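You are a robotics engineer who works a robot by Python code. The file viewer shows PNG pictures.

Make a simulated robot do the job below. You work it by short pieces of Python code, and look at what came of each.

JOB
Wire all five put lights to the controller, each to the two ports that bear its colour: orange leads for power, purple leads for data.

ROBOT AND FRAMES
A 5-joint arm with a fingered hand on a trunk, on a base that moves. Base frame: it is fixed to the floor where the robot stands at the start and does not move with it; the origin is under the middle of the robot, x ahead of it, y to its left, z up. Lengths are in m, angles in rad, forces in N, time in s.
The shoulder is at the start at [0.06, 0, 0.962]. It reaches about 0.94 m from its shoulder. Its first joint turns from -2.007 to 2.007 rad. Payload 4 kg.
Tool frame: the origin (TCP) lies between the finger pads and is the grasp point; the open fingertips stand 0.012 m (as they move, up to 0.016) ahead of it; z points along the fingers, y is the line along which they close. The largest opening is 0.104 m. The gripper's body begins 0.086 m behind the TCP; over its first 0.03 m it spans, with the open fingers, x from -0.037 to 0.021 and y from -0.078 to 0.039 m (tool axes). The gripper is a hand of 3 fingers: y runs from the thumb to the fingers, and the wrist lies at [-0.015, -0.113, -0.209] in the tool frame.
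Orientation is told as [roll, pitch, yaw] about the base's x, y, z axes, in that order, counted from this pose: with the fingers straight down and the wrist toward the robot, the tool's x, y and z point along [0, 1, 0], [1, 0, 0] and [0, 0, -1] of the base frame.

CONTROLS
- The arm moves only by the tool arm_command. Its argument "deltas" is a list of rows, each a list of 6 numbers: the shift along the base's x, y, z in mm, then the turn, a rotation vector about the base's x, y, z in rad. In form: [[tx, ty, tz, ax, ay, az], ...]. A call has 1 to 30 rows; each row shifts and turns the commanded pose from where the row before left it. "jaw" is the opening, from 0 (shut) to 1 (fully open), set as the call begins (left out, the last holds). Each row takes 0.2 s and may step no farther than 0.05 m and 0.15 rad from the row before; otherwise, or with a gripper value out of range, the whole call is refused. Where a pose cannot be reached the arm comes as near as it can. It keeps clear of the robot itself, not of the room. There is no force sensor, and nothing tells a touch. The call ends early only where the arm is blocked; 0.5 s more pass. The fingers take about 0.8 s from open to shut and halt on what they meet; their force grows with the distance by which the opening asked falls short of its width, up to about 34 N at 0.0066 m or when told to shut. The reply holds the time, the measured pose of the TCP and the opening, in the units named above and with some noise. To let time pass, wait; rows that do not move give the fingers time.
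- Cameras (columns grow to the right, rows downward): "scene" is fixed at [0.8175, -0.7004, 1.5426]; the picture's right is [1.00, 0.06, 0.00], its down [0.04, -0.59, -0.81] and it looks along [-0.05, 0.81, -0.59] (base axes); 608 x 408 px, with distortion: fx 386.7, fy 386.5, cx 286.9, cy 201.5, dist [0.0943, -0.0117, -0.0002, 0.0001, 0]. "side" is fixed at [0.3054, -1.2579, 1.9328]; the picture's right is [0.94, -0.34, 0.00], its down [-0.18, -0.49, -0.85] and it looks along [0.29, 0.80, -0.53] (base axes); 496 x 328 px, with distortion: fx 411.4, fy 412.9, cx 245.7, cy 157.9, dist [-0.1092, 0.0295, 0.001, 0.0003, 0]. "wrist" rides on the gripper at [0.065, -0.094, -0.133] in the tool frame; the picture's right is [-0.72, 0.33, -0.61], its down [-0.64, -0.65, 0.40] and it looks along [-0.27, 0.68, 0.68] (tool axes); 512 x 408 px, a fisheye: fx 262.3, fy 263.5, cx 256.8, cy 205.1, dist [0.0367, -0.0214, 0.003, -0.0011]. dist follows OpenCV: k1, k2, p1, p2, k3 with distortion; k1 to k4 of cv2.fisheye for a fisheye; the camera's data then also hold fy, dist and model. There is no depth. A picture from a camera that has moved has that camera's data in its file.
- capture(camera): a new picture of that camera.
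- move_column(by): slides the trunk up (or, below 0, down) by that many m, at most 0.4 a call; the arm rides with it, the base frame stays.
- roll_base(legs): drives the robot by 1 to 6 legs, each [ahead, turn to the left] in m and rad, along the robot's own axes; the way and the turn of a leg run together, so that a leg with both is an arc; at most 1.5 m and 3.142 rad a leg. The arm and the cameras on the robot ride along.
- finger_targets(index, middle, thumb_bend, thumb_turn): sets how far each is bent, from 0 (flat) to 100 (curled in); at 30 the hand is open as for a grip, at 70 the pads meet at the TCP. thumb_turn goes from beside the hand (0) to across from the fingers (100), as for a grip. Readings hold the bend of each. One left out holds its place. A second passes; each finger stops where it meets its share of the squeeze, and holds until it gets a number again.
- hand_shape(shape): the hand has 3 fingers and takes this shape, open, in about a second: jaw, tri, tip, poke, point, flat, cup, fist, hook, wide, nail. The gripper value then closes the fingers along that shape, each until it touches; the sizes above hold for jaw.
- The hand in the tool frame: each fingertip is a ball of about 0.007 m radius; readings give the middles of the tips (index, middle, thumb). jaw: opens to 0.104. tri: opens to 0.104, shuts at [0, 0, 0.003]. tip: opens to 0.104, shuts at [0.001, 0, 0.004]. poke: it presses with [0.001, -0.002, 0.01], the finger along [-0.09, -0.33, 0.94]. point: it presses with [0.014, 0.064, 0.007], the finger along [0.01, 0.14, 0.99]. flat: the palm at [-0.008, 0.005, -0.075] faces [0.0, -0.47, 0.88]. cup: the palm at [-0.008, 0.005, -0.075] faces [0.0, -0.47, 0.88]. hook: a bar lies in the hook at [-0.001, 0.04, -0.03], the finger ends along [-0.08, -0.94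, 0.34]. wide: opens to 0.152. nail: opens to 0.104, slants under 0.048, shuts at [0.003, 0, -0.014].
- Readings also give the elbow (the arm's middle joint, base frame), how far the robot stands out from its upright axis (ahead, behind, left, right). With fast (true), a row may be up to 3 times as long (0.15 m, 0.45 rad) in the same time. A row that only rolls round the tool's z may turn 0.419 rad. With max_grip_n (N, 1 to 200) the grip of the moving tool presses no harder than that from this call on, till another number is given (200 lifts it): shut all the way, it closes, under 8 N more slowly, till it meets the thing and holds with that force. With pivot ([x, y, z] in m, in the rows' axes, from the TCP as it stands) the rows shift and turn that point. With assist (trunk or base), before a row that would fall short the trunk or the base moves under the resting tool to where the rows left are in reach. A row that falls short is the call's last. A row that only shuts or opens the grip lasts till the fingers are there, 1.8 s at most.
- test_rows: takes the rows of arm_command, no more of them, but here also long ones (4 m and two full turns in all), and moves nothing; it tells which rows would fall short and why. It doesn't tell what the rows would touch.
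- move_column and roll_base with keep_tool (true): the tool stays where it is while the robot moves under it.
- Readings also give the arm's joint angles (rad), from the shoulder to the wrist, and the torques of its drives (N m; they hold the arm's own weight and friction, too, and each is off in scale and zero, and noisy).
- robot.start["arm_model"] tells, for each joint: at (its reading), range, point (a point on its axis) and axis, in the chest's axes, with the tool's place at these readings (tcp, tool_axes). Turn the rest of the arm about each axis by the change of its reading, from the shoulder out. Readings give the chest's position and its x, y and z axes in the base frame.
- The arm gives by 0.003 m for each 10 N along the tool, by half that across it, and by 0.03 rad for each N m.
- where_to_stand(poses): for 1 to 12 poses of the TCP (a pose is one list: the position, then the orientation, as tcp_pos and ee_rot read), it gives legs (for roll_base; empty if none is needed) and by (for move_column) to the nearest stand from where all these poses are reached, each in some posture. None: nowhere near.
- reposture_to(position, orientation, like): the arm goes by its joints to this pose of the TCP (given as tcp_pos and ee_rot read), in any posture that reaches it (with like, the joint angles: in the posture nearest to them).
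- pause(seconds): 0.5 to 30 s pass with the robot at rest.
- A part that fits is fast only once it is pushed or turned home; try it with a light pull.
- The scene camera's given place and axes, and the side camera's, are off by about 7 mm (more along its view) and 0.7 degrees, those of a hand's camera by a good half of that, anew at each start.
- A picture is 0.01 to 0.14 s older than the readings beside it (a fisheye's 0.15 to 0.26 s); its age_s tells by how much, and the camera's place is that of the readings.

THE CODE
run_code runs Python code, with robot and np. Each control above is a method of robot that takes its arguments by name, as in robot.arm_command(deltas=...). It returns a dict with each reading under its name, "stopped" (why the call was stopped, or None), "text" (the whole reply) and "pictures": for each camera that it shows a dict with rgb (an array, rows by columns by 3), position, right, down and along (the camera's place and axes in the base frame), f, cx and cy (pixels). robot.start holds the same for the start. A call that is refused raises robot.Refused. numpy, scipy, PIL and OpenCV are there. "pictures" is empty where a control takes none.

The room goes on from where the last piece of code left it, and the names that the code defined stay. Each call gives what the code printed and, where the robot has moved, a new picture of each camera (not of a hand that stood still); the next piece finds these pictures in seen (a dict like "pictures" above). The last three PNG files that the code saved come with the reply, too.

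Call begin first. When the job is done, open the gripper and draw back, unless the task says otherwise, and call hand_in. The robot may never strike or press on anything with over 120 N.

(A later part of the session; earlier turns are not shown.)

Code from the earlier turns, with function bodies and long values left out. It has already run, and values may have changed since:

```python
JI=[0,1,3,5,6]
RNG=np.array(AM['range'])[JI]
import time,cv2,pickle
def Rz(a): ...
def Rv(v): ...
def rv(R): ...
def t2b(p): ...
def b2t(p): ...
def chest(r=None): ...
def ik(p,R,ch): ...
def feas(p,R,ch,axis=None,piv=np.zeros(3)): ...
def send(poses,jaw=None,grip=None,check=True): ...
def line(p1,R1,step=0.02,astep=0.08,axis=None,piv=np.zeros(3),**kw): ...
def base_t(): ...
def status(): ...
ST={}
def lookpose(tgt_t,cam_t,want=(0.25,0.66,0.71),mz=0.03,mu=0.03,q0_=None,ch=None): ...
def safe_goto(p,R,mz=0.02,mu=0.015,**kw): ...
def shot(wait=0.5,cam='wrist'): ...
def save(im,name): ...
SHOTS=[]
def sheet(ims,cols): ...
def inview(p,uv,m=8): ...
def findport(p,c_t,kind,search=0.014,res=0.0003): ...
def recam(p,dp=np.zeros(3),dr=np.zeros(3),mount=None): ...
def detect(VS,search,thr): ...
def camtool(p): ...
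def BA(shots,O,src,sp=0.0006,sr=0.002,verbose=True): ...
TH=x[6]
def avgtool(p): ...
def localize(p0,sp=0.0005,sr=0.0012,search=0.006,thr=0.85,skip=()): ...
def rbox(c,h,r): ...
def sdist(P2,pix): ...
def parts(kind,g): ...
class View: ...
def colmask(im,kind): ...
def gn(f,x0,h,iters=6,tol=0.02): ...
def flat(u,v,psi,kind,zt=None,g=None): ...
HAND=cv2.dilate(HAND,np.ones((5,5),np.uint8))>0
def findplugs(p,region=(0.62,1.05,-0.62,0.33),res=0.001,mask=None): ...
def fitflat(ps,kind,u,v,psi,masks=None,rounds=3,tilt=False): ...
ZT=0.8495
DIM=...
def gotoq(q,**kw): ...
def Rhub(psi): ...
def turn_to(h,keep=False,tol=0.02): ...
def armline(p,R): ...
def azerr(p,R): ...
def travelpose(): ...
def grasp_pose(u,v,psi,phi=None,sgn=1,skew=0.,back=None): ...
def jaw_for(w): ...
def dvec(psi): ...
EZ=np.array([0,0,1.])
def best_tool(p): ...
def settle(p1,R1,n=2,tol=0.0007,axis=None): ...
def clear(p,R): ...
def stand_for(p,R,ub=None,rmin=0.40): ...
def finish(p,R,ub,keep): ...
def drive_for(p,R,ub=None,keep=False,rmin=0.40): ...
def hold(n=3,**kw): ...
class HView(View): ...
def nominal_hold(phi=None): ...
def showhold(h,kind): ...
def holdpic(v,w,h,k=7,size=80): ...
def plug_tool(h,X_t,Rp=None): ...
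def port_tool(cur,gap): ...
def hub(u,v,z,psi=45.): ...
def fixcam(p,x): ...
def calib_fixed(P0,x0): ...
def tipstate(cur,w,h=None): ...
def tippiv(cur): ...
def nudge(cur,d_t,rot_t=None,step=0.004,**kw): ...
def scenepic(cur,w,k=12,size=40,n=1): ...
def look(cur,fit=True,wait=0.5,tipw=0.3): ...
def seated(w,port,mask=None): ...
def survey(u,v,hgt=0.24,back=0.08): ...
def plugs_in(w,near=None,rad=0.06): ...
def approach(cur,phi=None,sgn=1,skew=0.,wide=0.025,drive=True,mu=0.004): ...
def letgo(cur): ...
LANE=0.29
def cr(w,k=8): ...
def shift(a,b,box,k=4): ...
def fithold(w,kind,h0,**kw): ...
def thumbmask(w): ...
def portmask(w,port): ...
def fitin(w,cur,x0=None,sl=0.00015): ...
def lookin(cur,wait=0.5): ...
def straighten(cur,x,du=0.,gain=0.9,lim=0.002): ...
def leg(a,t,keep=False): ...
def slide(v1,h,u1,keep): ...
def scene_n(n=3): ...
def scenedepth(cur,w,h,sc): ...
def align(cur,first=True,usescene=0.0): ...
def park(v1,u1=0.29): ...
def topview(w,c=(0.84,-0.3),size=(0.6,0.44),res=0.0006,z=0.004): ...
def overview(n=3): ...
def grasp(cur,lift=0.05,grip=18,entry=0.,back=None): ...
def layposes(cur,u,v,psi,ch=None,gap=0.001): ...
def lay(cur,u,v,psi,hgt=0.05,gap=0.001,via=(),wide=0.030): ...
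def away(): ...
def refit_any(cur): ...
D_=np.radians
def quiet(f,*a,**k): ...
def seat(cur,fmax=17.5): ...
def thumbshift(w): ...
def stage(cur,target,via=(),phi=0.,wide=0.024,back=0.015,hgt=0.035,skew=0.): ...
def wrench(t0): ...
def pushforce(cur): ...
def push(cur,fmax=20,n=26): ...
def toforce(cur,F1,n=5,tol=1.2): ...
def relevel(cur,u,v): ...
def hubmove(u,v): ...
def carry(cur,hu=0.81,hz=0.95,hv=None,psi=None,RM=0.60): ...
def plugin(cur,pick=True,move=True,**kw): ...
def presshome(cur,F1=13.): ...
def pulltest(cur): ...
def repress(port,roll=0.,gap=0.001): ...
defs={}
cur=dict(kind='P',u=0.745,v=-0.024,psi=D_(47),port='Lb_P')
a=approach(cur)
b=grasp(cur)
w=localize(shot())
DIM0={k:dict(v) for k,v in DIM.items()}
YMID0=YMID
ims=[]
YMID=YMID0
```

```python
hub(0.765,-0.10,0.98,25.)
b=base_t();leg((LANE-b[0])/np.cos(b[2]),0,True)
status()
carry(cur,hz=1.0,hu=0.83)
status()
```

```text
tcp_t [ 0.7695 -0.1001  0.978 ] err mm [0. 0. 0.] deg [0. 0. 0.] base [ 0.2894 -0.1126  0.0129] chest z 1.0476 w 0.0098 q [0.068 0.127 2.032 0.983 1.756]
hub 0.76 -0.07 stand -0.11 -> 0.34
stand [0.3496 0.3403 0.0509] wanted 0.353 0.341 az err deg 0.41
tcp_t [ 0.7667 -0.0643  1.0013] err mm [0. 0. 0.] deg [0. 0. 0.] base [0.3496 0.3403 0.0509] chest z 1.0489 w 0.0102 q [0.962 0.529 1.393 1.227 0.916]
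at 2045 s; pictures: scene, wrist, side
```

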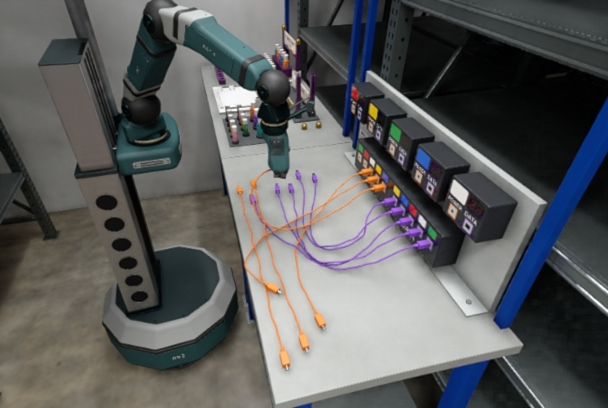

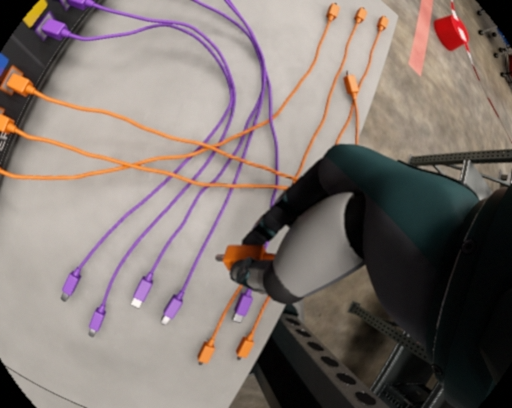

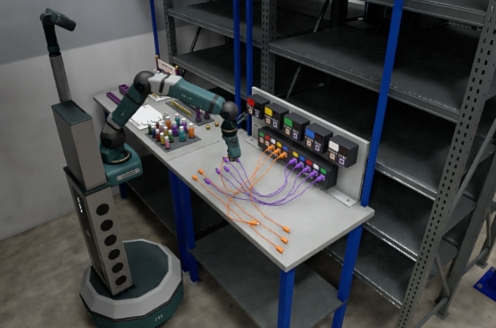

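```python
a=align(cur);save(a,'a.png');status();print(cur['s'],cur['tip'])
```

```text
tip [-22.95   1.88  -3.82] ang [-0.6  2.5  0.2] | by hand [-20.24   1.31  -1.01] | fit 4.7 n5 lag [ 1.8  1.6 -0.9] tq [-0.27, -23.02, -8.84, -1.02, 0.01] w 0.0103
tip [-12.7    0.4    0.62] ang [-0.6 -2.3  1.4] | by hand [-12.5   -0.29  -0.38] | fit 5.0 n5 lag [ 1.3  1.3 -1.3] tq [-0.41, -23.25, -8.94, -0.99, 0.01] w 0.0103
hold shoulder [-0.    1.88 -0.19] tip [ 8.74  2.9  -0.21] roll,pitch,yaw [-2.3  0.1  6.6] thumb -2.98
scene depth shift -1.00 mm n 54 rms 3.2 [117.   5.]
tip [-3.64 -1.12  0.53] ang [ 3.  -0.4  1. ] | by hand [-3.64 -1.12  0.53] | fit 0.0 n4 lag [ 0.6  0.3 -0.7] tq [-0.39, -23.93, -8.91, -1.04, 0.01] w 0.0103
tip [-2.35 -0.45  0.39] ang [ 3.1 -0.4  1.1] | by hand [-2.35 -0.45  0.39] | fit 0.0 n3 lag [ 1.5  0.2 -0.5] tq [-0.42, -23.93, -9.02, -0.98, 0.01] w 0.01
tcp_t [ 1.023  -0.2505  1.0543] err mm [ 1.4296 -0.0772  0.9057] deg [-0.19 -0.04  0.03] base [0.3495 0.3403 0.0509] chest z 1.0489 w 0.01 q [0.859 0.935 0.86  0.34  1.225]
-0.0009999999999999966 [-0.0024 -0.0005  0.0004]
at 2054 s; pictures: scene, wrist, side, a.png
```

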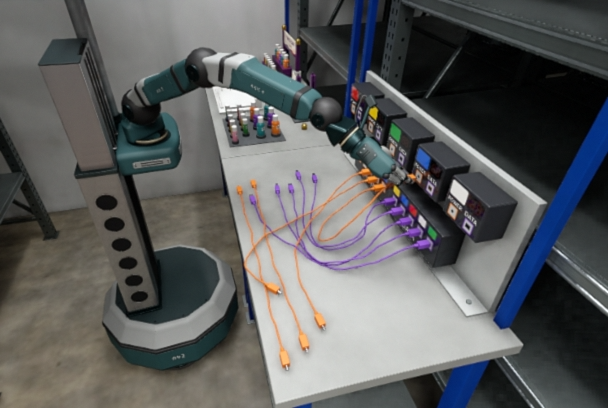

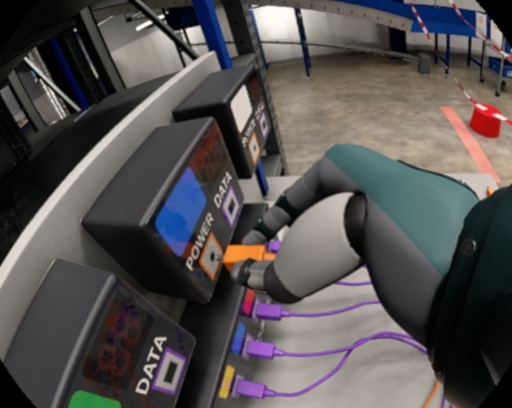

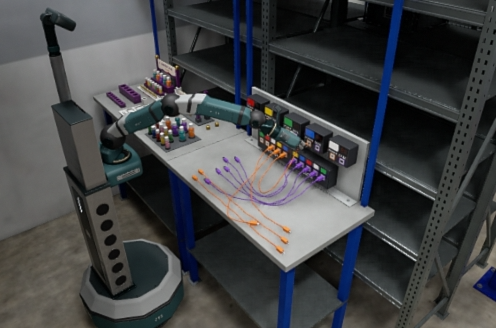

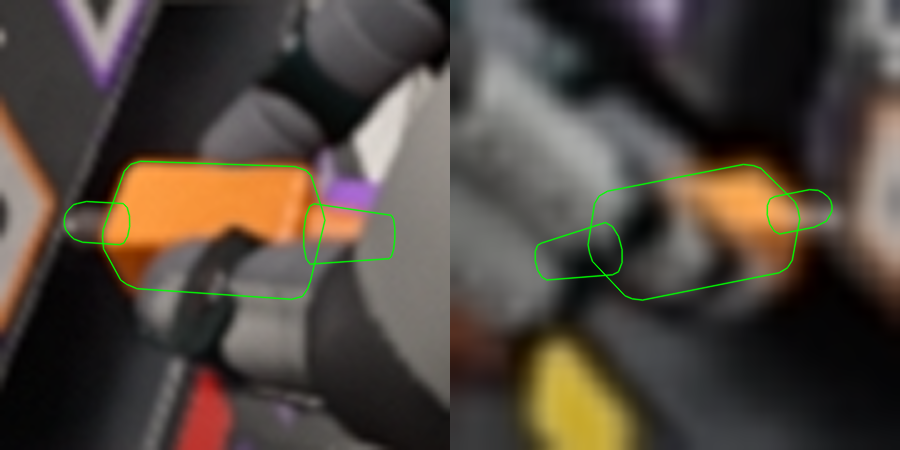

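```python
b=seat(cur)
if b is not None: save(b,'a.png')
status()
```

```text
0.95 [2.2 0.3 1. ] 0.8N | 1.67 [2.4 2.1 2. ] 3.2N | 2.31 [2.2 2.3 2.1] 3.9N | 3.03 [2.5 2.1 1.9] 5.8N | 3.76 [3.3 1.4 2.1] 6.3N | 4.25 [3.8 0.8 2. ] 8.9N | 5.00 [4.7 1.7 2.1] 11.2N | 5.34 [4.8 1.6 1.8] 12.1N | 8.85 [ 4.6 -1.5 0.6] 9.0N | 9.41 [ 4.8 -0.3 2.3] 11.3N | 9.44 [ 5.5 -0.6 2.4] 13.4N
push ends: ok True force [13.4 -0.2 -0.3] [[0.001, 0.0106, 0.0044], [-0.0091, -0.0018, -0.0591], [-0.001, -0.0123, 0.0014]]
ymid-thumb 2.54 thumb -3.07 | hold shoul
depth 9.09 off [-0.03  0.03] ang [ 5.5 -2.5  0.5] F -2.6 fit ... pull -2.9 N at depth 9.1 holds True ; home at 9.4
Lb_P shoulder off mm [-0.24 -0.09  0.07] deg [ 5.1  0.4 -0.6] fit 4.3
tcp_t [ 0.9807 -0.2483  1.0875] err mm [ 1.4703  1.0308 -0.4951] deg [-0.14 -0.18  0.02] base [0.3495 0.3403 0.0509] chest z 1.0481 w 0.0245 q [0.895 0.785 1.028 0.332 1.216]
at 2078 s; pictures: scene, wrist, side, a.png
```

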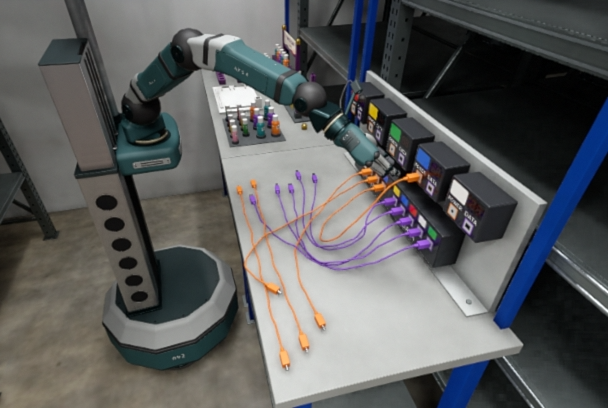

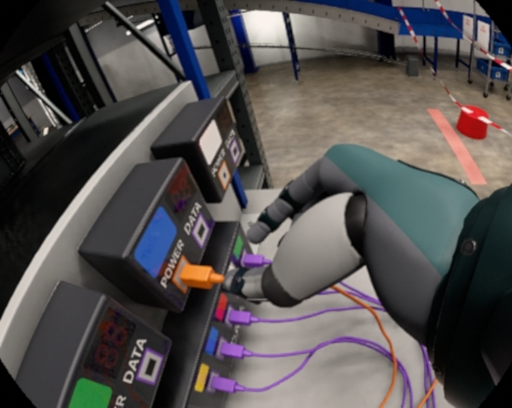

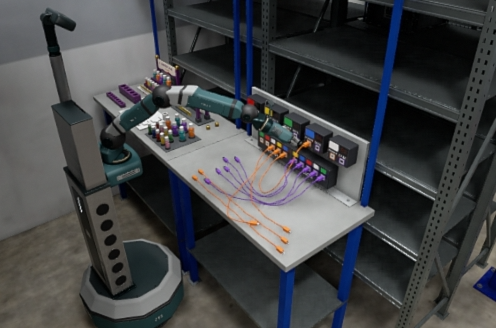

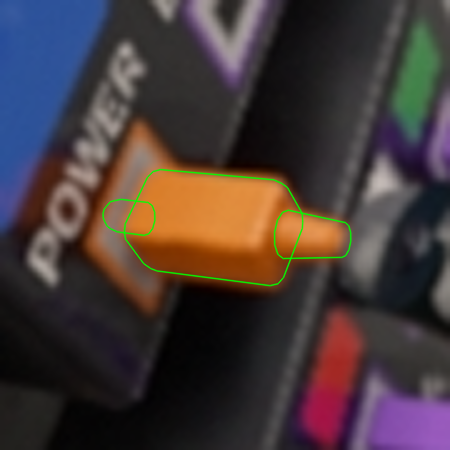

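```python
def clearoff():
    pc,Rc=ST['cmd'];line(pc+t2b([-0.05,0.0,0.05]),Rc,step=0.015)
    gotoq([-0.2,0.05,1.75,1.1,1.0])
def ov():
    o=overview();s=scene_n(2)['rgb'].astype(np.uint8)
    save(o,'o.png');save(cv2.resize(s[90:390,210:560],None,fx=3.6,fy=3.6,interpolation=cv2.INTER_CUBIC),'s.png')
clearoff();ov()
```

```text
at 2085 s; pictures: scene, wrist, side, o.png, s.png
```

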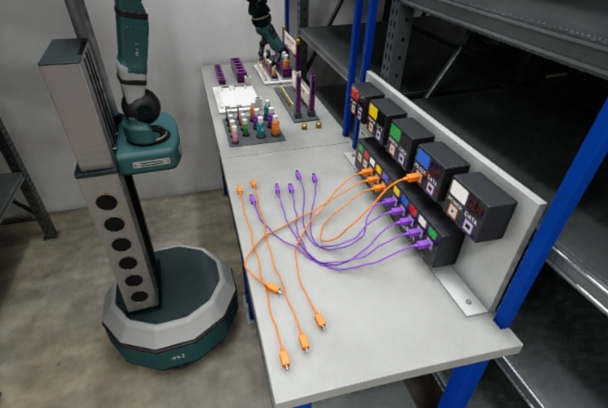

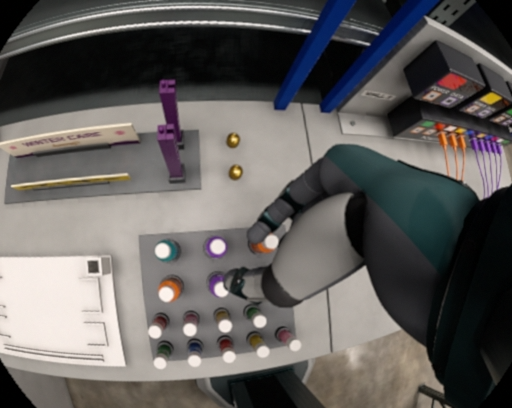

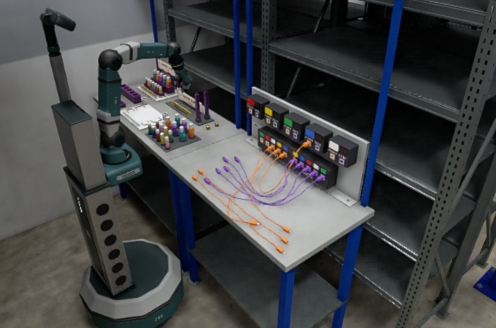

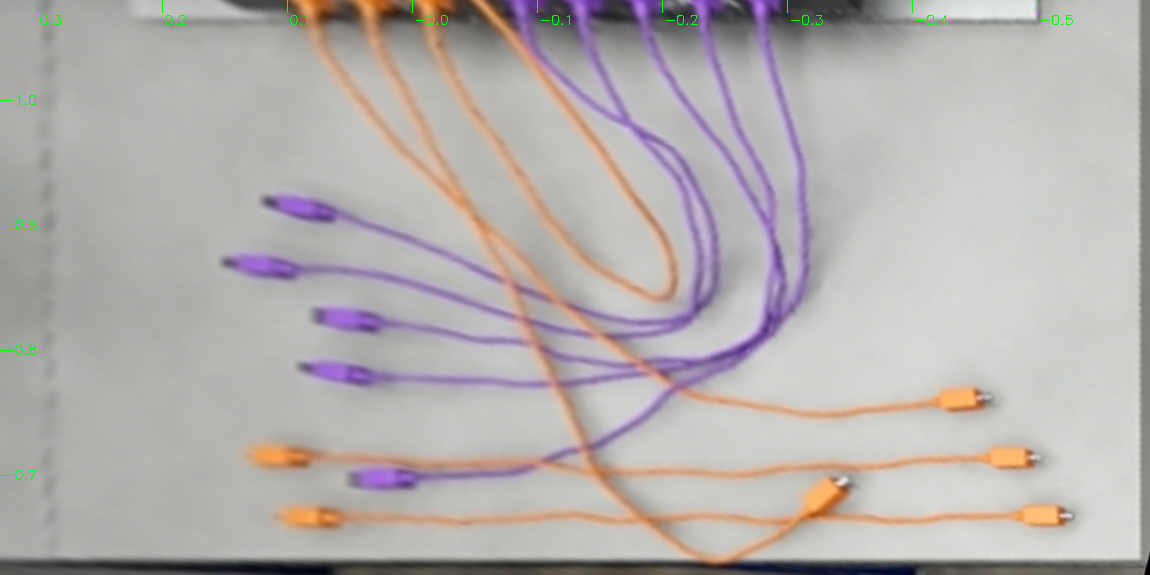

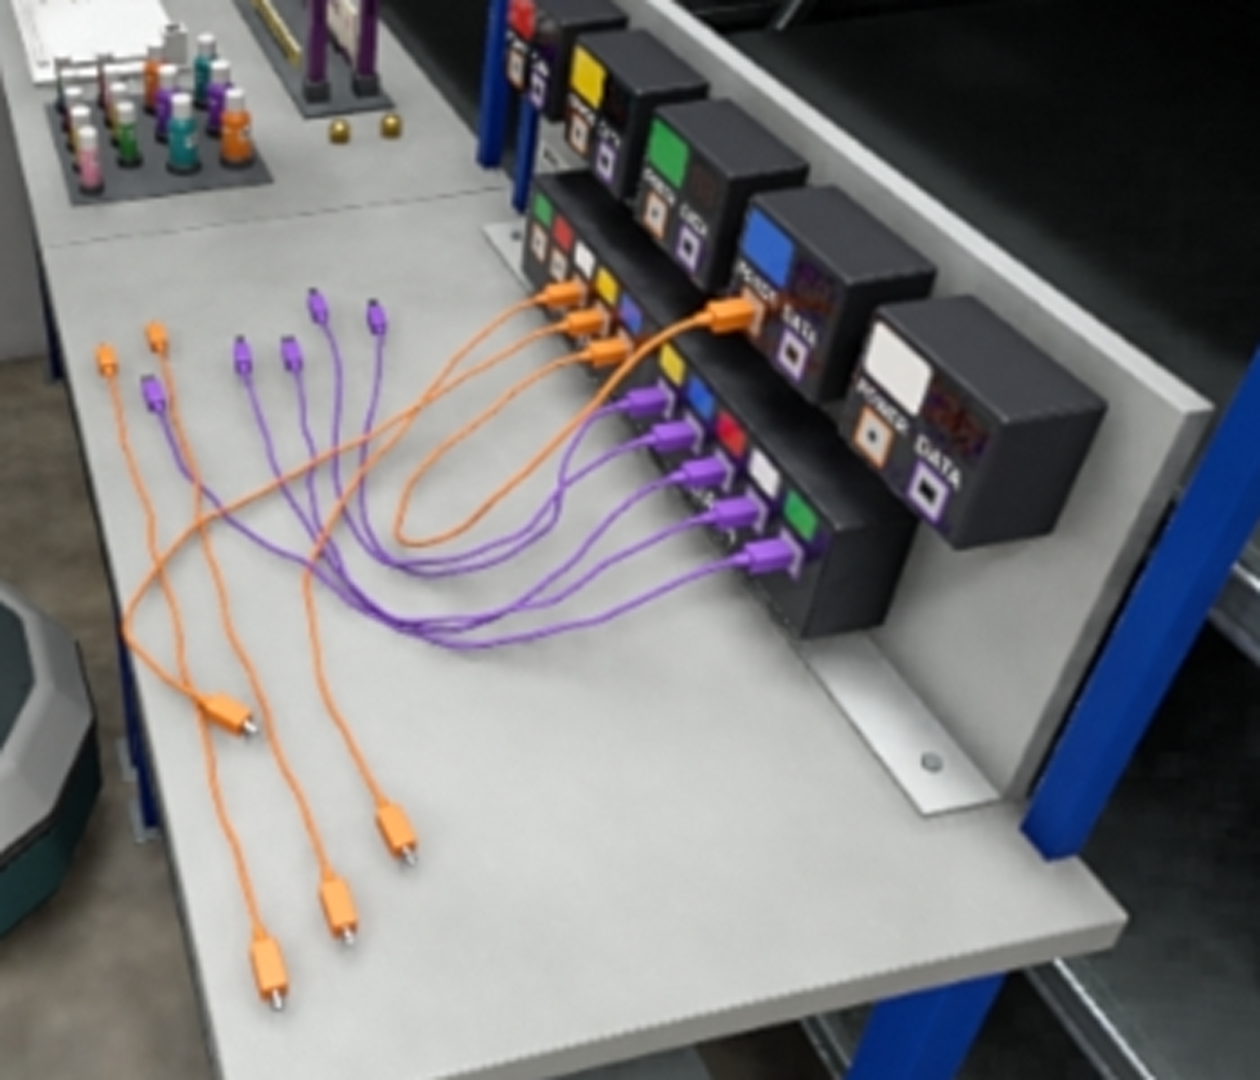

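```python
open('lib36.py','w').write('''
def setside(kind,side):
    global YMID
    g=dict(DIM0[kind])
    if side: g['W'],g['H'],g['tw'],g['th']=g['H'],g['W'],g['th'],g['tw']
    DIM[kind].update(g);YMID=YMID0-0.0013*side
def bothfits(w,kind,u,v,psi):
    out=[];ims=[]
    for side in (0,1):
        setside(kind,side)
        try:
            x,e,vs,(X,Rp)=fitflat([w],kind,u,v,psi,rounds=3);out.append((x,e));ims.append(vs[0].picture(X,Rp,k=4,size=80))
        finally: setside(kind,0)
    print(kind,'flat',out[0][0].round(4),'%.2f'%out[0][1],'| side',out[1][0].round(4),'%.2f'%out[1][1],'psi %.0f'%np.degrees(out[0][0][2]))
    return out,np.vstack(ims)
def clearoff(q0=-0.2):
    pc,Rc=ST['cmd'];line(pc+t2b([-0.05,0.0,0.05]),Rc,step=0.015)
    gotoq([q0,0.05,1.75,1.1,1.0])
def ov():
    o=overview();s=scene_n(2)['rgb'].astype(np.uint8)
    save(o,'o.png');save(cv2.resize(s[110:390,220:540],None,fx=3.2,fy=3.2,interpolation=cv2.INTER_CUBIC),'s.png')
''');exec(open('lib36.py').read())
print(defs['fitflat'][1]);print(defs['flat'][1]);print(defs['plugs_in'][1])
w=survey(0.85,0.07,hgt=0.19,back=0.07)
ims=[]
for u,v,ps in [(0.912,0.094,80),(0.865,0.127,88),(0.824,0.062,87),(0.782,0.07,82)]:
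    o_,im=bothfits(w,'D',u,v,D_(ps));ims.append(im)
save(np.hstack(ims),'a.png')
```

```text
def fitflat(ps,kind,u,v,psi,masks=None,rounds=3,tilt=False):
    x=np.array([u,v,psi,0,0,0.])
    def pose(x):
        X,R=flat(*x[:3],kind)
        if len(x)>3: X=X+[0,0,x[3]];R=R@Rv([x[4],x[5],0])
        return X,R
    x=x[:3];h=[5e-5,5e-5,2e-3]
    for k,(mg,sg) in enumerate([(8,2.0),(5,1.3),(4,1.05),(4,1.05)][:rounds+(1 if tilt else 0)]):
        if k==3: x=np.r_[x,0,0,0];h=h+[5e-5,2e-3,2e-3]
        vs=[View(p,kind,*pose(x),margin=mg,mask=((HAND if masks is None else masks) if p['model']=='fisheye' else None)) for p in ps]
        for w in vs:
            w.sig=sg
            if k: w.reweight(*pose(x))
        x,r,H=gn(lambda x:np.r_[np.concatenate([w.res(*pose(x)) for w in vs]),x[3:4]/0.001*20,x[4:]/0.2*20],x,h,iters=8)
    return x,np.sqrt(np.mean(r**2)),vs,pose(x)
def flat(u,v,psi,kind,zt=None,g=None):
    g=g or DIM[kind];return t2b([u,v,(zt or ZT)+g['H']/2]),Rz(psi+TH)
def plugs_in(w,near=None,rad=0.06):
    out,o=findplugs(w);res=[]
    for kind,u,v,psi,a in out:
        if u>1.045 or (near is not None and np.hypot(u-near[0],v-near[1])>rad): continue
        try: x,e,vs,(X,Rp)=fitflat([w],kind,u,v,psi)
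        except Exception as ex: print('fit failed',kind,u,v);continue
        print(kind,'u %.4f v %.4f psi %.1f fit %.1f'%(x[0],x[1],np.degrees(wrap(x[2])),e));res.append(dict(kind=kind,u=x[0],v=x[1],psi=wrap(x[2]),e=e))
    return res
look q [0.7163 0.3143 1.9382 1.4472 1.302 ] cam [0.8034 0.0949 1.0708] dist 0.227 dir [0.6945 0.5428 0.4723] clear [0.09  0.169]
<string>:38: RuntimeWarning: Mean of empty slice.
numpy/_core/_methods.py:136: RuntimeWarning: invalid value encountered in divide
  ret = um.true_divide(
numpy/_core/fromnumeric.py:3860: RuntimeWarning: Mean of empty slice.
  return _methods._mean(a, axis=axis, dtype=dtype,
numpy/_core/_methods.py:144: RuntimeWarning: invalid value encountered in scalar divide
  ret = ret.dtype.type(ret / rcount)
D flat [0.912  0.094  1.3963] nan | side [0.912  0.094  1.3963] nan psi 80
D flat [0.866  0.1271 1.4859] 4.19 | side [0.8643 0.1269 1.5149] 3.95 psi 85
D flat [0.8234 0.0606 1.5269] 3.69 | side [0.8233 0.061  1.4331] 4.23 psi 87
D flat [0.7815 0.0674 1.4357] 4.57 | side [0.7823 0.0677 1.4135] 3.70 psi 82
at 2089 s; pictures: scene, wrist, side, a.png
```

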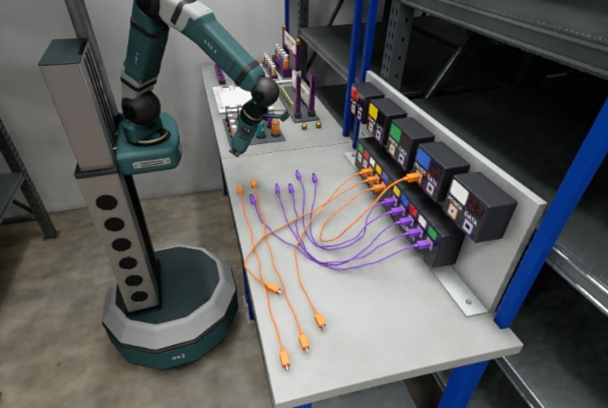

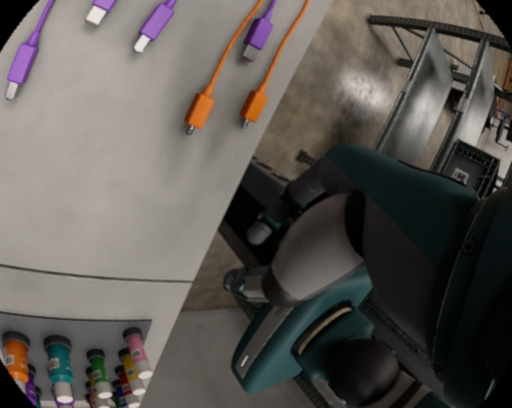

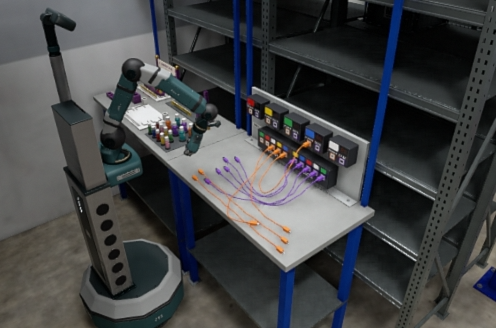

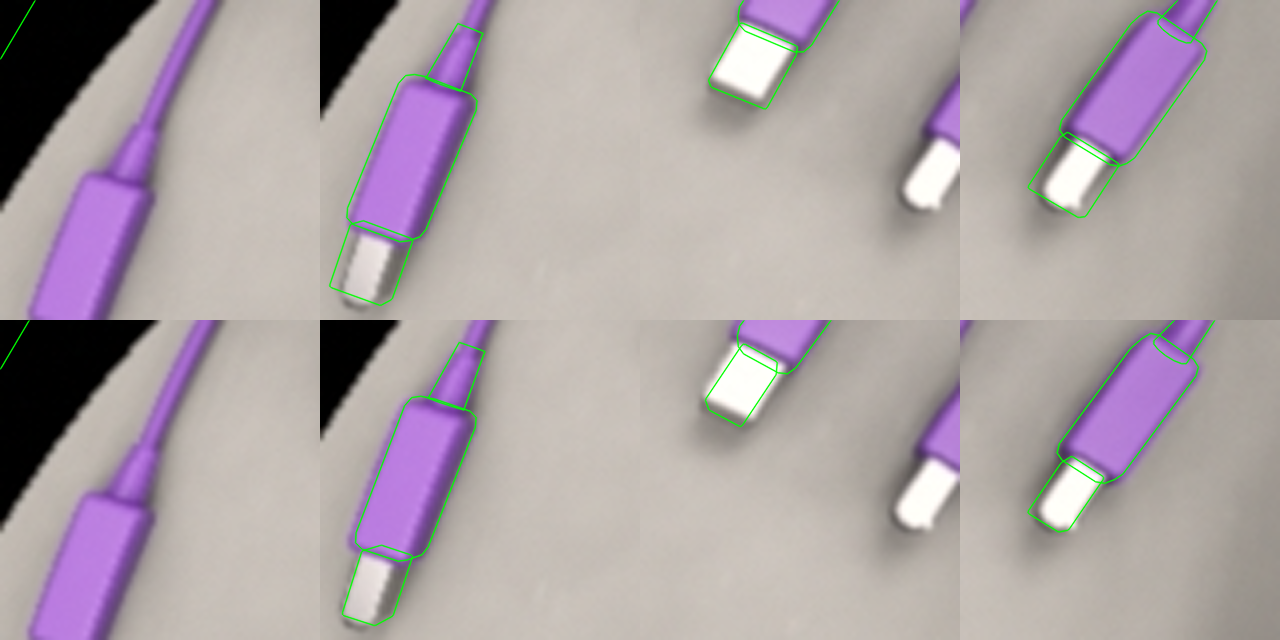

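```python
open('lib37.py','w').write('''
def survey2(u,v,hgt=0.2,back=0.07,want=(0.25,0.68,0.68)):
    c,Rc=chest();sh=b2t(c);d=np.array([u,v])-sh[:2];d/=np.linalg.norm(d)
    p,R=lookpose([u,v,ZT],[u-back*d[0],v-back*d[1],ZT+hgt],want=want,mz=0.06,mu=0.10)
    pc,Rc=ST['cmd']
    if np.linalg.norm(rv(R@Rc.T))>0.8 and pc[2]<0.98: line(pc+(0.98-pc[2])*EZ,Rc,step=0.02)
    safe_goto(p,R,mz=0.025,mu=0.008);w=localize(shot());SHOTS.pop();return w
''');exec(open('lib37.py').read())
w=survey2(0.89,0.09)
ims=[]
for u,v,ps in [(0.912,0.094,80),(0.865,0.127,88),(0.824,0.062,87),(0.782,0.07,82)]:
    o_,im=bothfits(w,'D',u,v,D_(ps));ims.append(im)
save(np.hstack(ims),'a.png');print(w['ports'])
```

```text
look q [ 0.6215  0.4924  1.7082  0.4513 -0.8543] cam [0.8159 0.1116 1.0526] dist 0.217 dir [0.1707 0.5807 0.7961] clear [0.06 0.1 ]
D flat [0.914  0.0956 1.4124] 3.36 | side [0.9125 0.096  1.4324] 3.78 psi 81
D flat [0.8668 0.1277 1.4875] 4.29 | side [0.8656 0.1274 1.5136] 3.71 psi 85
D flat [0.8242 0.0608 1.5013] 3.65 | side [0.8245 0.0617 1.4812] 4.22 psi 86
D flat [0.782  0.0676 1.4398] 4.59 | side [0.7832 0.0685 1.4136] 3.80 psi 82
['Lr_D', 'Ly_P', 'Cg_P', 'Cr_P']
at 2095 s; pictures: scene, wrist, side, a.png
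```

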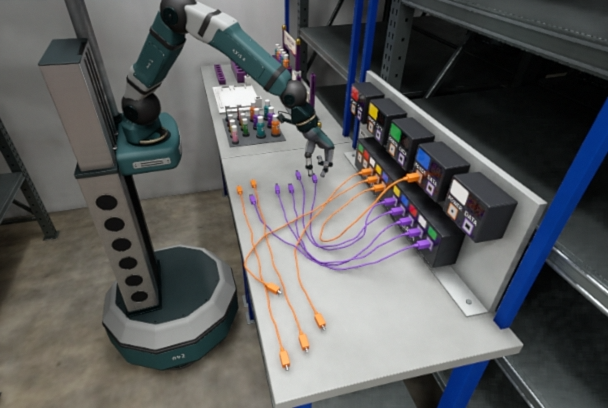

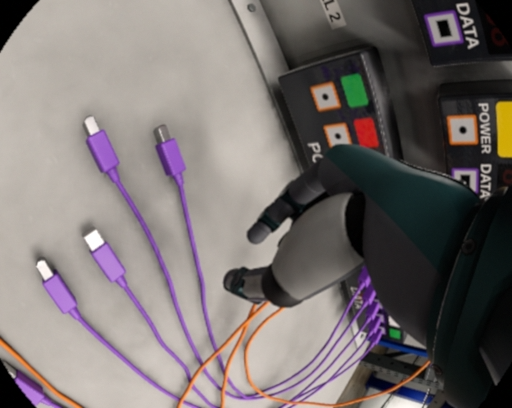

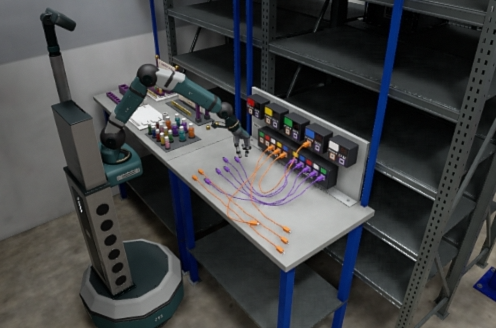

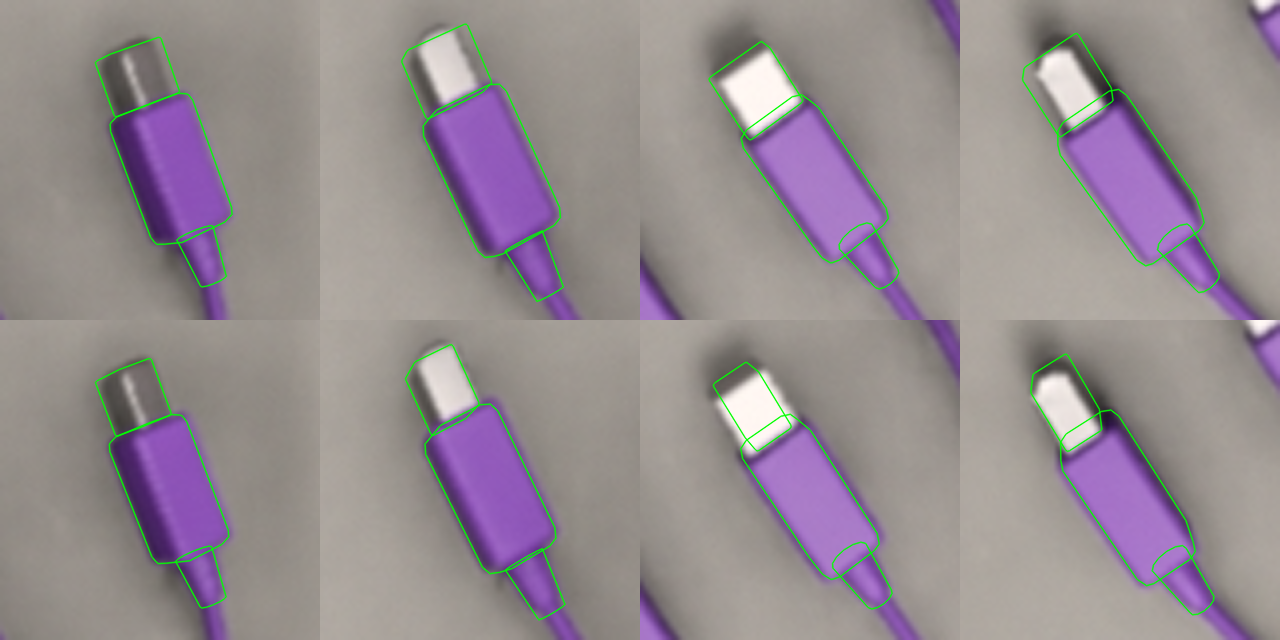

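```python
open('lib38.py','w').write('''
def fitroll(ws,kind,u,v,psi,starts=(0,45,90,135)):
    g=DIM[kind];res=[]
    def pose(x):
        z=(abs(np.sin(x[3]))*(g['W']/2-0.002)+abs(np.cos(x[3]))*(g['H']/2-0.002))+0.002
        return t2b([x[0],x[1],ZT+z]),Rz(x[2]+TH)@Rv([x[3],0,0])
    for r0 in starts:
        x=np.array([u,v,psi,np.radians(r0+1)])
        for k,(mg,sg) in enumerate([(6,1.6),(5,1.1),(5,1.0)]):
            vs=[View(p,kind,*pose(x),margin=mg,mask=HAND if p['model']=='fisheye' else None) for p in ws]
            for q in vs: q.sig=sg
            x,r,H=gn(lambda x:np.concatenate([q.res(*pose(x)) for q in vs]),x,[5e-5,5e-5,2e-3,5e-3],iters=8)
        res.append((np.sqrt(np.mean(r**2)),x,vs))
    res.sort(key=lambda a:a[0]);e,x,vs=res[0]
    print(kind,'u %.4f v %.4f psi %.1f'%(x[0],x[1],np.degrees(x[2])),'rolls',['%.0f (%.2f)'%(np.degrees(a[1][3]),a[0]) for a in res])
    return x,vs[0].picture(*pose(x),k=4,size=80)
''');exec(open('lib38.py').read())
ims=[]
for u,v,ps in [(0.913,0.096,81),(0.866,0.127,86),(0.824,0.061,86),(0.783,0.068,82)]:
    x,im=fitroll([w],'D',u,v,D_(ps));ims.append(im)
save(np.vstack([np.hstack(ims)]),'a.png')
save(cv2.resize(w['rgb'][100:330,20:220],None,fx=5,fy=5,interpolation=cv2.INTER_CUBIC),'b.png')
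```

```text
D u 0.9140 v 0.0956 psi 80.6 rolls ['2 (5.07)', '2 (5.07)', '87 (5.71)', '87 (5.71)']
D u 0.8657 v 0.1275 psi 86.5 rolls ['88 (5.11)', '-11 (7.86)', '169 (7.86)', '56 (10.21)']
D u 0.8241 v 0.0609 psi 86.0 rolls ['-0 (5.72)', '72 (6.57)', '102 (6.64)', '102 (6.64)']
D u 0.7831 v 0.0683 psi 81.0 rolls ['90 (6.20)', '89 (6.21)', '169 (9.47)', '-1 (9.58)']
at 2095 s; pictures: a.png, b.png
```

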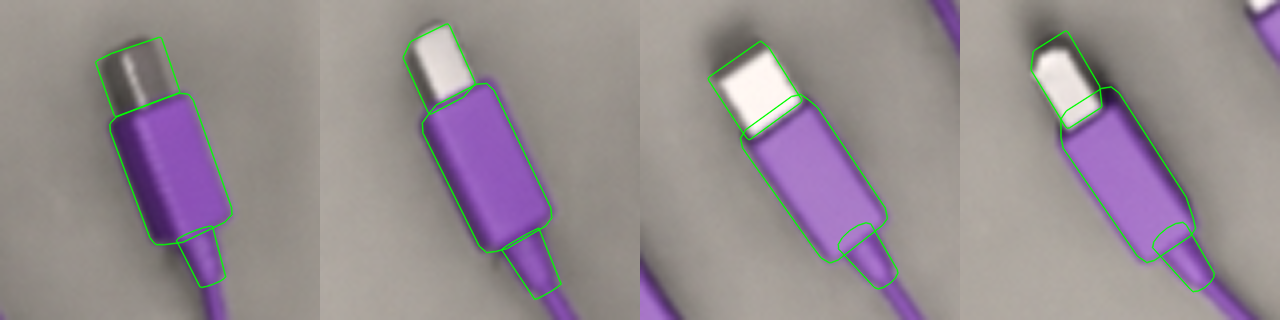

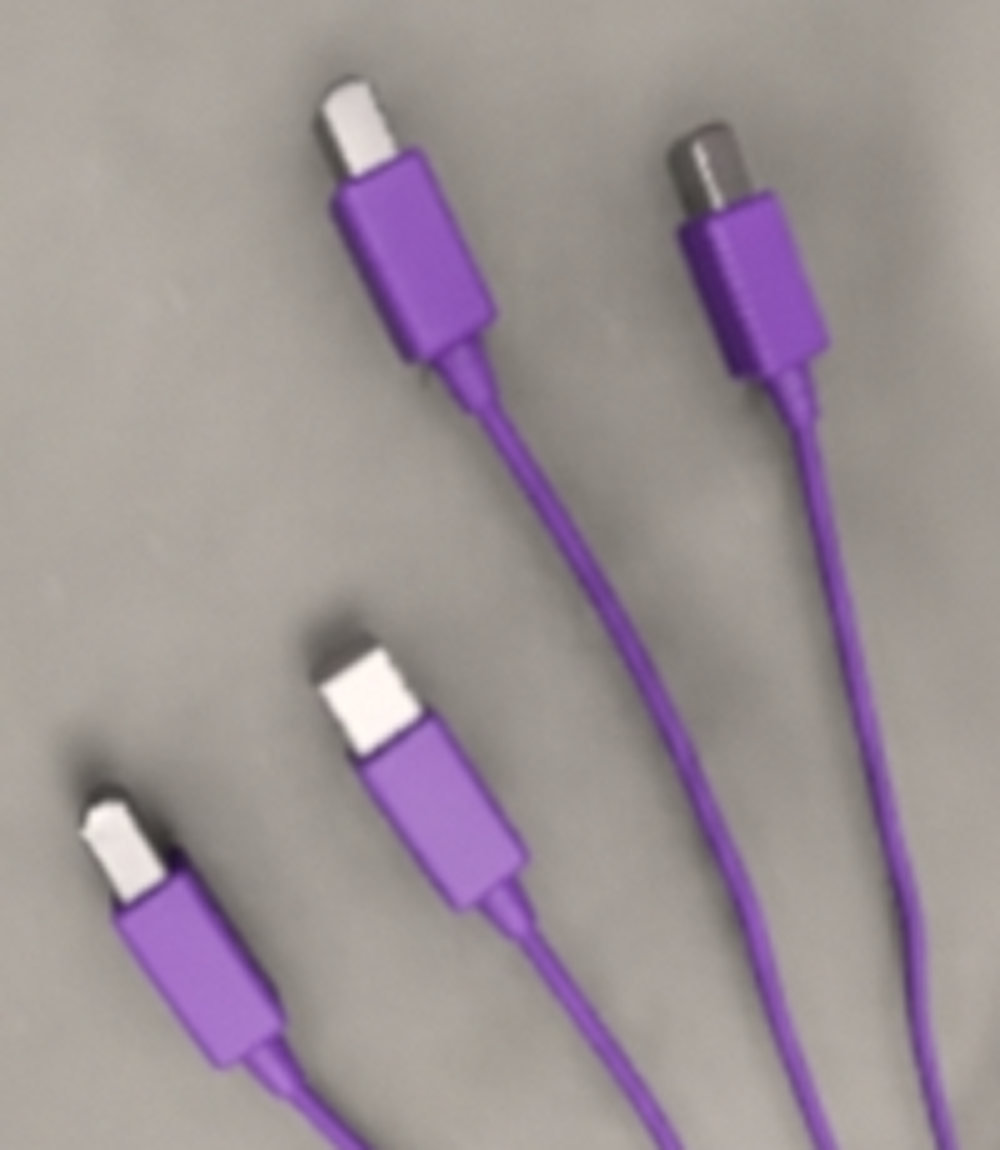

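```python
open('lib39.py','w').write('''
def tip_pose(X_t,psi,fing=0):
    R=Rhub(psi);f=np.array(ST['r']['fingertips'][fing]);return t2b(X_t)-R@f,R
def roll_prep(c,dirn=1,yaw=None):
    """dirn +1: tip the plug toward its own left"""
    n=dirn*np.array([-np.sin(c['psi']),np.cos(c['psi']),0]);mid=np.array([c['u']-0.015*np.cos(c['psi']),c['v']-0.015*np.sin(c['psi']),ZT])
    yaw=c['psi'] if yaw is None else yaw;c['yaw']=yaw;c['dirn']=dirn
    hold(2,jaw=jaw_for(0.03))
    p,R=tip_pose(mid-n*0.02+[0,0,0.045],yaw);safe_goto(p+0.03*EZ,R,mz=0.01,mu=0.008);line(p,R,step=0.01)
    w=localize(shot());SHOTS.pop();c['lag']=w['tool2'][0]-ST['cmd'][0]
    x,im=fitroll([w],c['kind'],c['u'],c['v'],c['psi'],starts=(0,90));c.update(u=x[0],v=x[1],psi=x[2],roll=x[3]);return im
def roll_do(c,far=0.024):
    n=c['dirn']*np.array([-np.sin(c['psi']),np.cos(c['psi']),0]);mid=np.array([c['u']-0.015*np.cos(c['psi']),c['v']-0.015*np.sin(c['psi']),ZT])
    def P(s,z): return tip_pose(mid+n*(s-0.0135)+[0,0,z],c['yaw'])
    p,R=P(-0.004,0.0135);line(p-c['lag']*[.7,.7,0]+0.012*EZ,R,step=0.008);line(p-c['lag']*[.7,.7,0]+0.002*EZ,R,step=0.004)
    w=localize(shot());SHOTS.pop();off=(ST['cmd'][0]-w['tool2'][0])*[.8,.8,1];ims=[w]
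    for seg in ([(-0.002,0.0135),(0,0.0135),(0.002,0.0145),(0.004,0.016),(0.006,0.0175)],[(0.008,0.019),(0.010,0.0203),(0.012,0.021)],[(0.015,0.0215),(0.018,0.0215),(0.021,0.0215),(far,0.022)]):
        send([feas(P(s,z)[0]+off,R,chest()) for s,z in seg]);w=localize(shot());SHOTS.pop();ims.append(w)
    pc,Rc=ST['cmd'];line(pc+0.03*EZ-t2b(n)*0.012,Rc,step=0.008);w=localize(shot());SHOTS.pop();ims.append(w)
    x,im=fitroll([w],c['kind'],c['u']+0.0143*n[0],c['v']+0.0143*n[1],c['psi'],starts=(0,90));c.update(u=x[0],v=x[1],psi=x[2],roll=x[3])
    return sheet([cv2.resize(q['rgb'][190:320,190:320].astype(np.uint8),(320,320),interpolation=cv2.INTER_CUBIC) for q in ims]+[im],3)
''');exec(open('lib39.py').read())
c5=dict(kind='D',u=0.9133,v=0.0958,psi=D_(81),port='Ly_D')
print(ik(*tip_pose([0.93,0.08,0.87],c5['psi']),chest()),RNG)
im=roll_prep(c5);save(im,'a.png');status()
```

```text
(array([0.5514, 0.7906, 1.2871, 1.064 , 0.3304]), np.float64(0.6000768780018676)) [[-1.9548  1.9548]
 [-0.3142  2.7053]
 [ 0.0349  2.5656]
 [-2.0071  2.0071]
 [-3.002   3.002 ]]
D u 0.9142 v 0.0977 psi 80.2 rolls ['89 (8.87)', '-7 (9.64)']
tcp_t [0.9205 0.0885 0.9109] err mm [ 0.3005 -1.0328  0.1842] deg [-0.09 -0.14  0.13] base [0.3495 0.3403 0.0509] chest z 1.0481 w 0.0272 q [0.548 0.763 1.26  1.117 0.328]
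at 2101 s; pictures: scene, wrist, side, a.png
```

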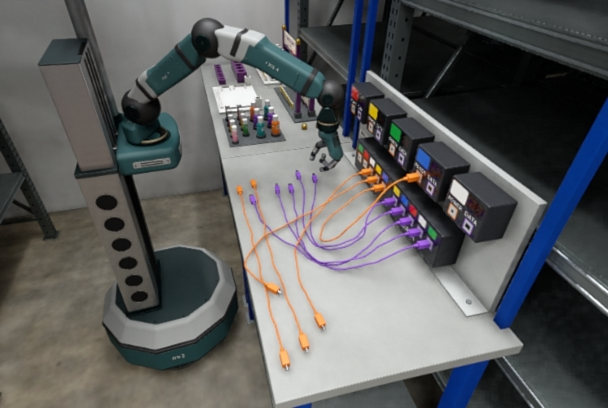

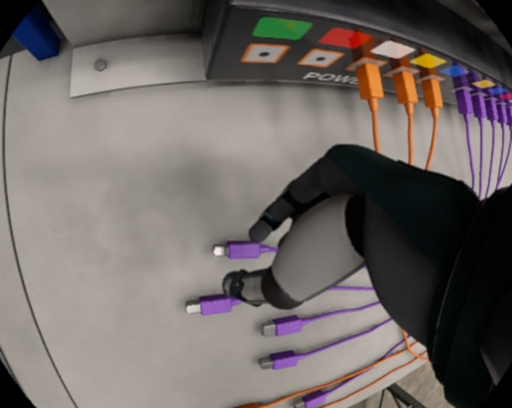

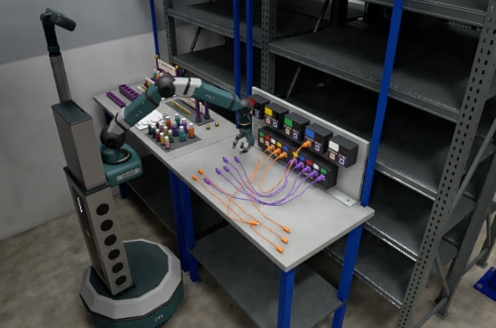

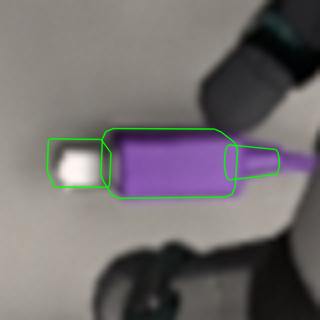

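```python
c5.update(u=0.9128,v=0.096,psi=D_(81.5))
im=roll_do(c5);save(im,'a.png');status()
```

```text
D u 0.8955 v 0.1052 psi 65.9 rolls ['92 (4.99)', '-28 (9.19)']
tcp_t [0.9007 0.0932 0.9174] err mm [ 0.5876  0.1078 -0.2785] deg [-0.09 -0.14  0.13] base [0.3495 0.3403 0.0509] chest z 1.0481 w 0.0272 q [0.559 0.695 1.358 1.087 0.318]
at 2110 s; pictures: scene, wrist, side, a.png
```

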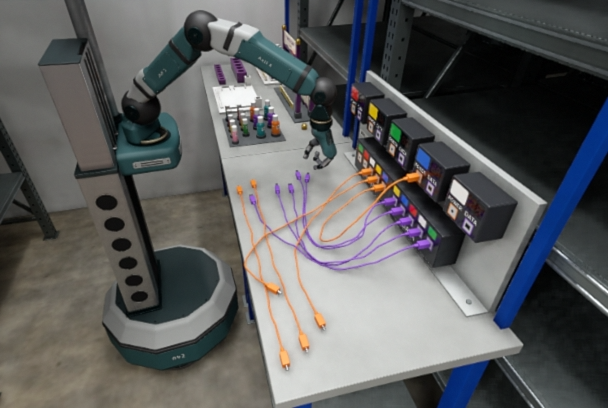

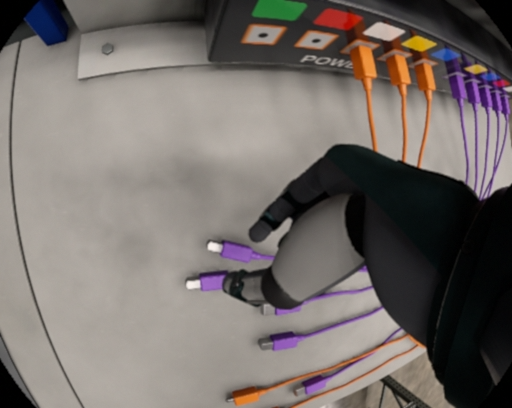

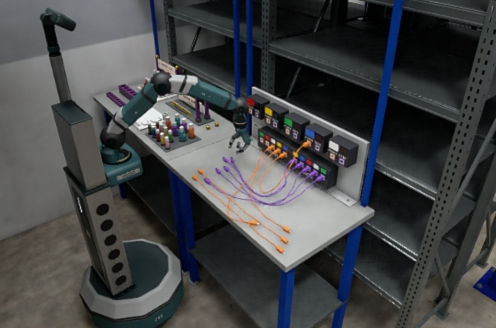

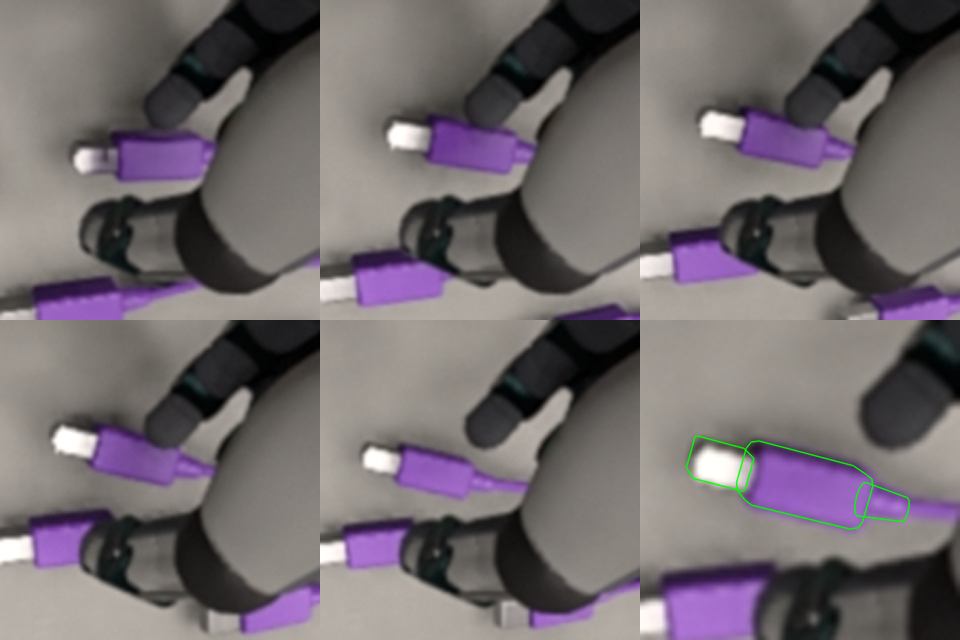

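```python
open('lib40.py','w').write('''
def roll_do(c,far=0.021,z0=0.0211,z1=0.0217):
    n=c['dirn']*np.array([-np.sin(c['psi']),np.cos(c['psi']),0]);mid=np.array([c['u']-0.013*np.cos(c['psi']),c['v']-0.013*np.sin(c['psi']),ZT])
    def P(s,z): return tip_pose(mid+n*(s+0.001)+[0,0,z],c['yaw'])
    p,R=P(0,0.026);line(p-c['lag']*[.7,.7,0]+0.01*EZ,R,step=0.008);line(p-c['lag']*[.7,.7,0],R,step=0.004)
    w=localize(shot());SHOTS.pop();off=(ST['cmd'][0]-w['tool2'][0])*[.8,.8,1];ims=[];t0=np.array(ST['r']['joint torques'])[JI]
    for seg in ([(0,0.024),(0,0.022),(0,z0)],[(0.002,z0),(0.004,z0),(0.006,z1),(0.008,z1)],[(0.010,z1),(0.012,z1),(0.014,z1)],[(0.016,z1),(0.018,z1),(far,z1)]):
        send([feas(P(s,z)[0]+off,R,chest()) for s,z in seg]);w=localize(shot());SHOTS.pop();ims.append(w)
        tp,tR=w['tool2'];X=b2t(tp+tR@np.array(ST['r']['fingertips'][0]))-mid;print('ball s %.1f z %.1f'%(X@n*1000,X[2]*1000),'F',wrench(t0).round(1),ST['r']['fingertips'][0])
    pc,Rc=ST['cmd'];line(pc+0.03*EZ-t2b(n)*0.0,Rc,step=0.008);w=localize(shot());SHOTS.pop();ims.append(w)
    x,im=fitroll([w],c['kind'],c['u']+0.0143*n[0],c['v']+0.0143*n[1],c['psi'],starts=(0,90));c.update(u=x[0],v=x[1],psi=x[2],roll=x[3])
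    return sheet([cv2.resize(q['rgb'][190:320,190:320].astype(np.uint8),(320,320),interpolation=cv2.INTER_CUBIC) for q in ims]+[im],3)
''');exec(open('lib40.py').read())
c5['dirn']=-1;c5['yaw']=D_(75)
im=roll_do(c5);save(im,'a.png');status()
```

```text
ball s 0.3 z 22.6 F [ 0.6  0.5 -3.7] [0.0008, 0.0203, 0.004]
ball s 9.9 z 22.7 F [-0.7  0.  -7.6] [0.0, 0.0218, 0.004]
ball s 16.2 z 19.9 F [-0.  -0.   0.5] [0.0002, 0.0235, 0.0046]
ball s 22.4 z 23.0 F [ 0.  -0.   0.8] [0.0002, 0.0235, 0.0046]
D u 0.9058 v 0.1098 psi 84.8 rolls ['40 (8.19)', '-51 (8.89)']
tcp_t [0.9    0.0971 0.9192] err mm [-0.4204 -0.4402  0.3783] deg [-0.01 -0.06 -0.12] base [0.3495 0.3403 0.0509] chest z 1.0481 w 0.0292 q [0.557 0.677 1.384 1.077 0.428]
at 2121 s; pictures: scene, wrist, side, a.png
```

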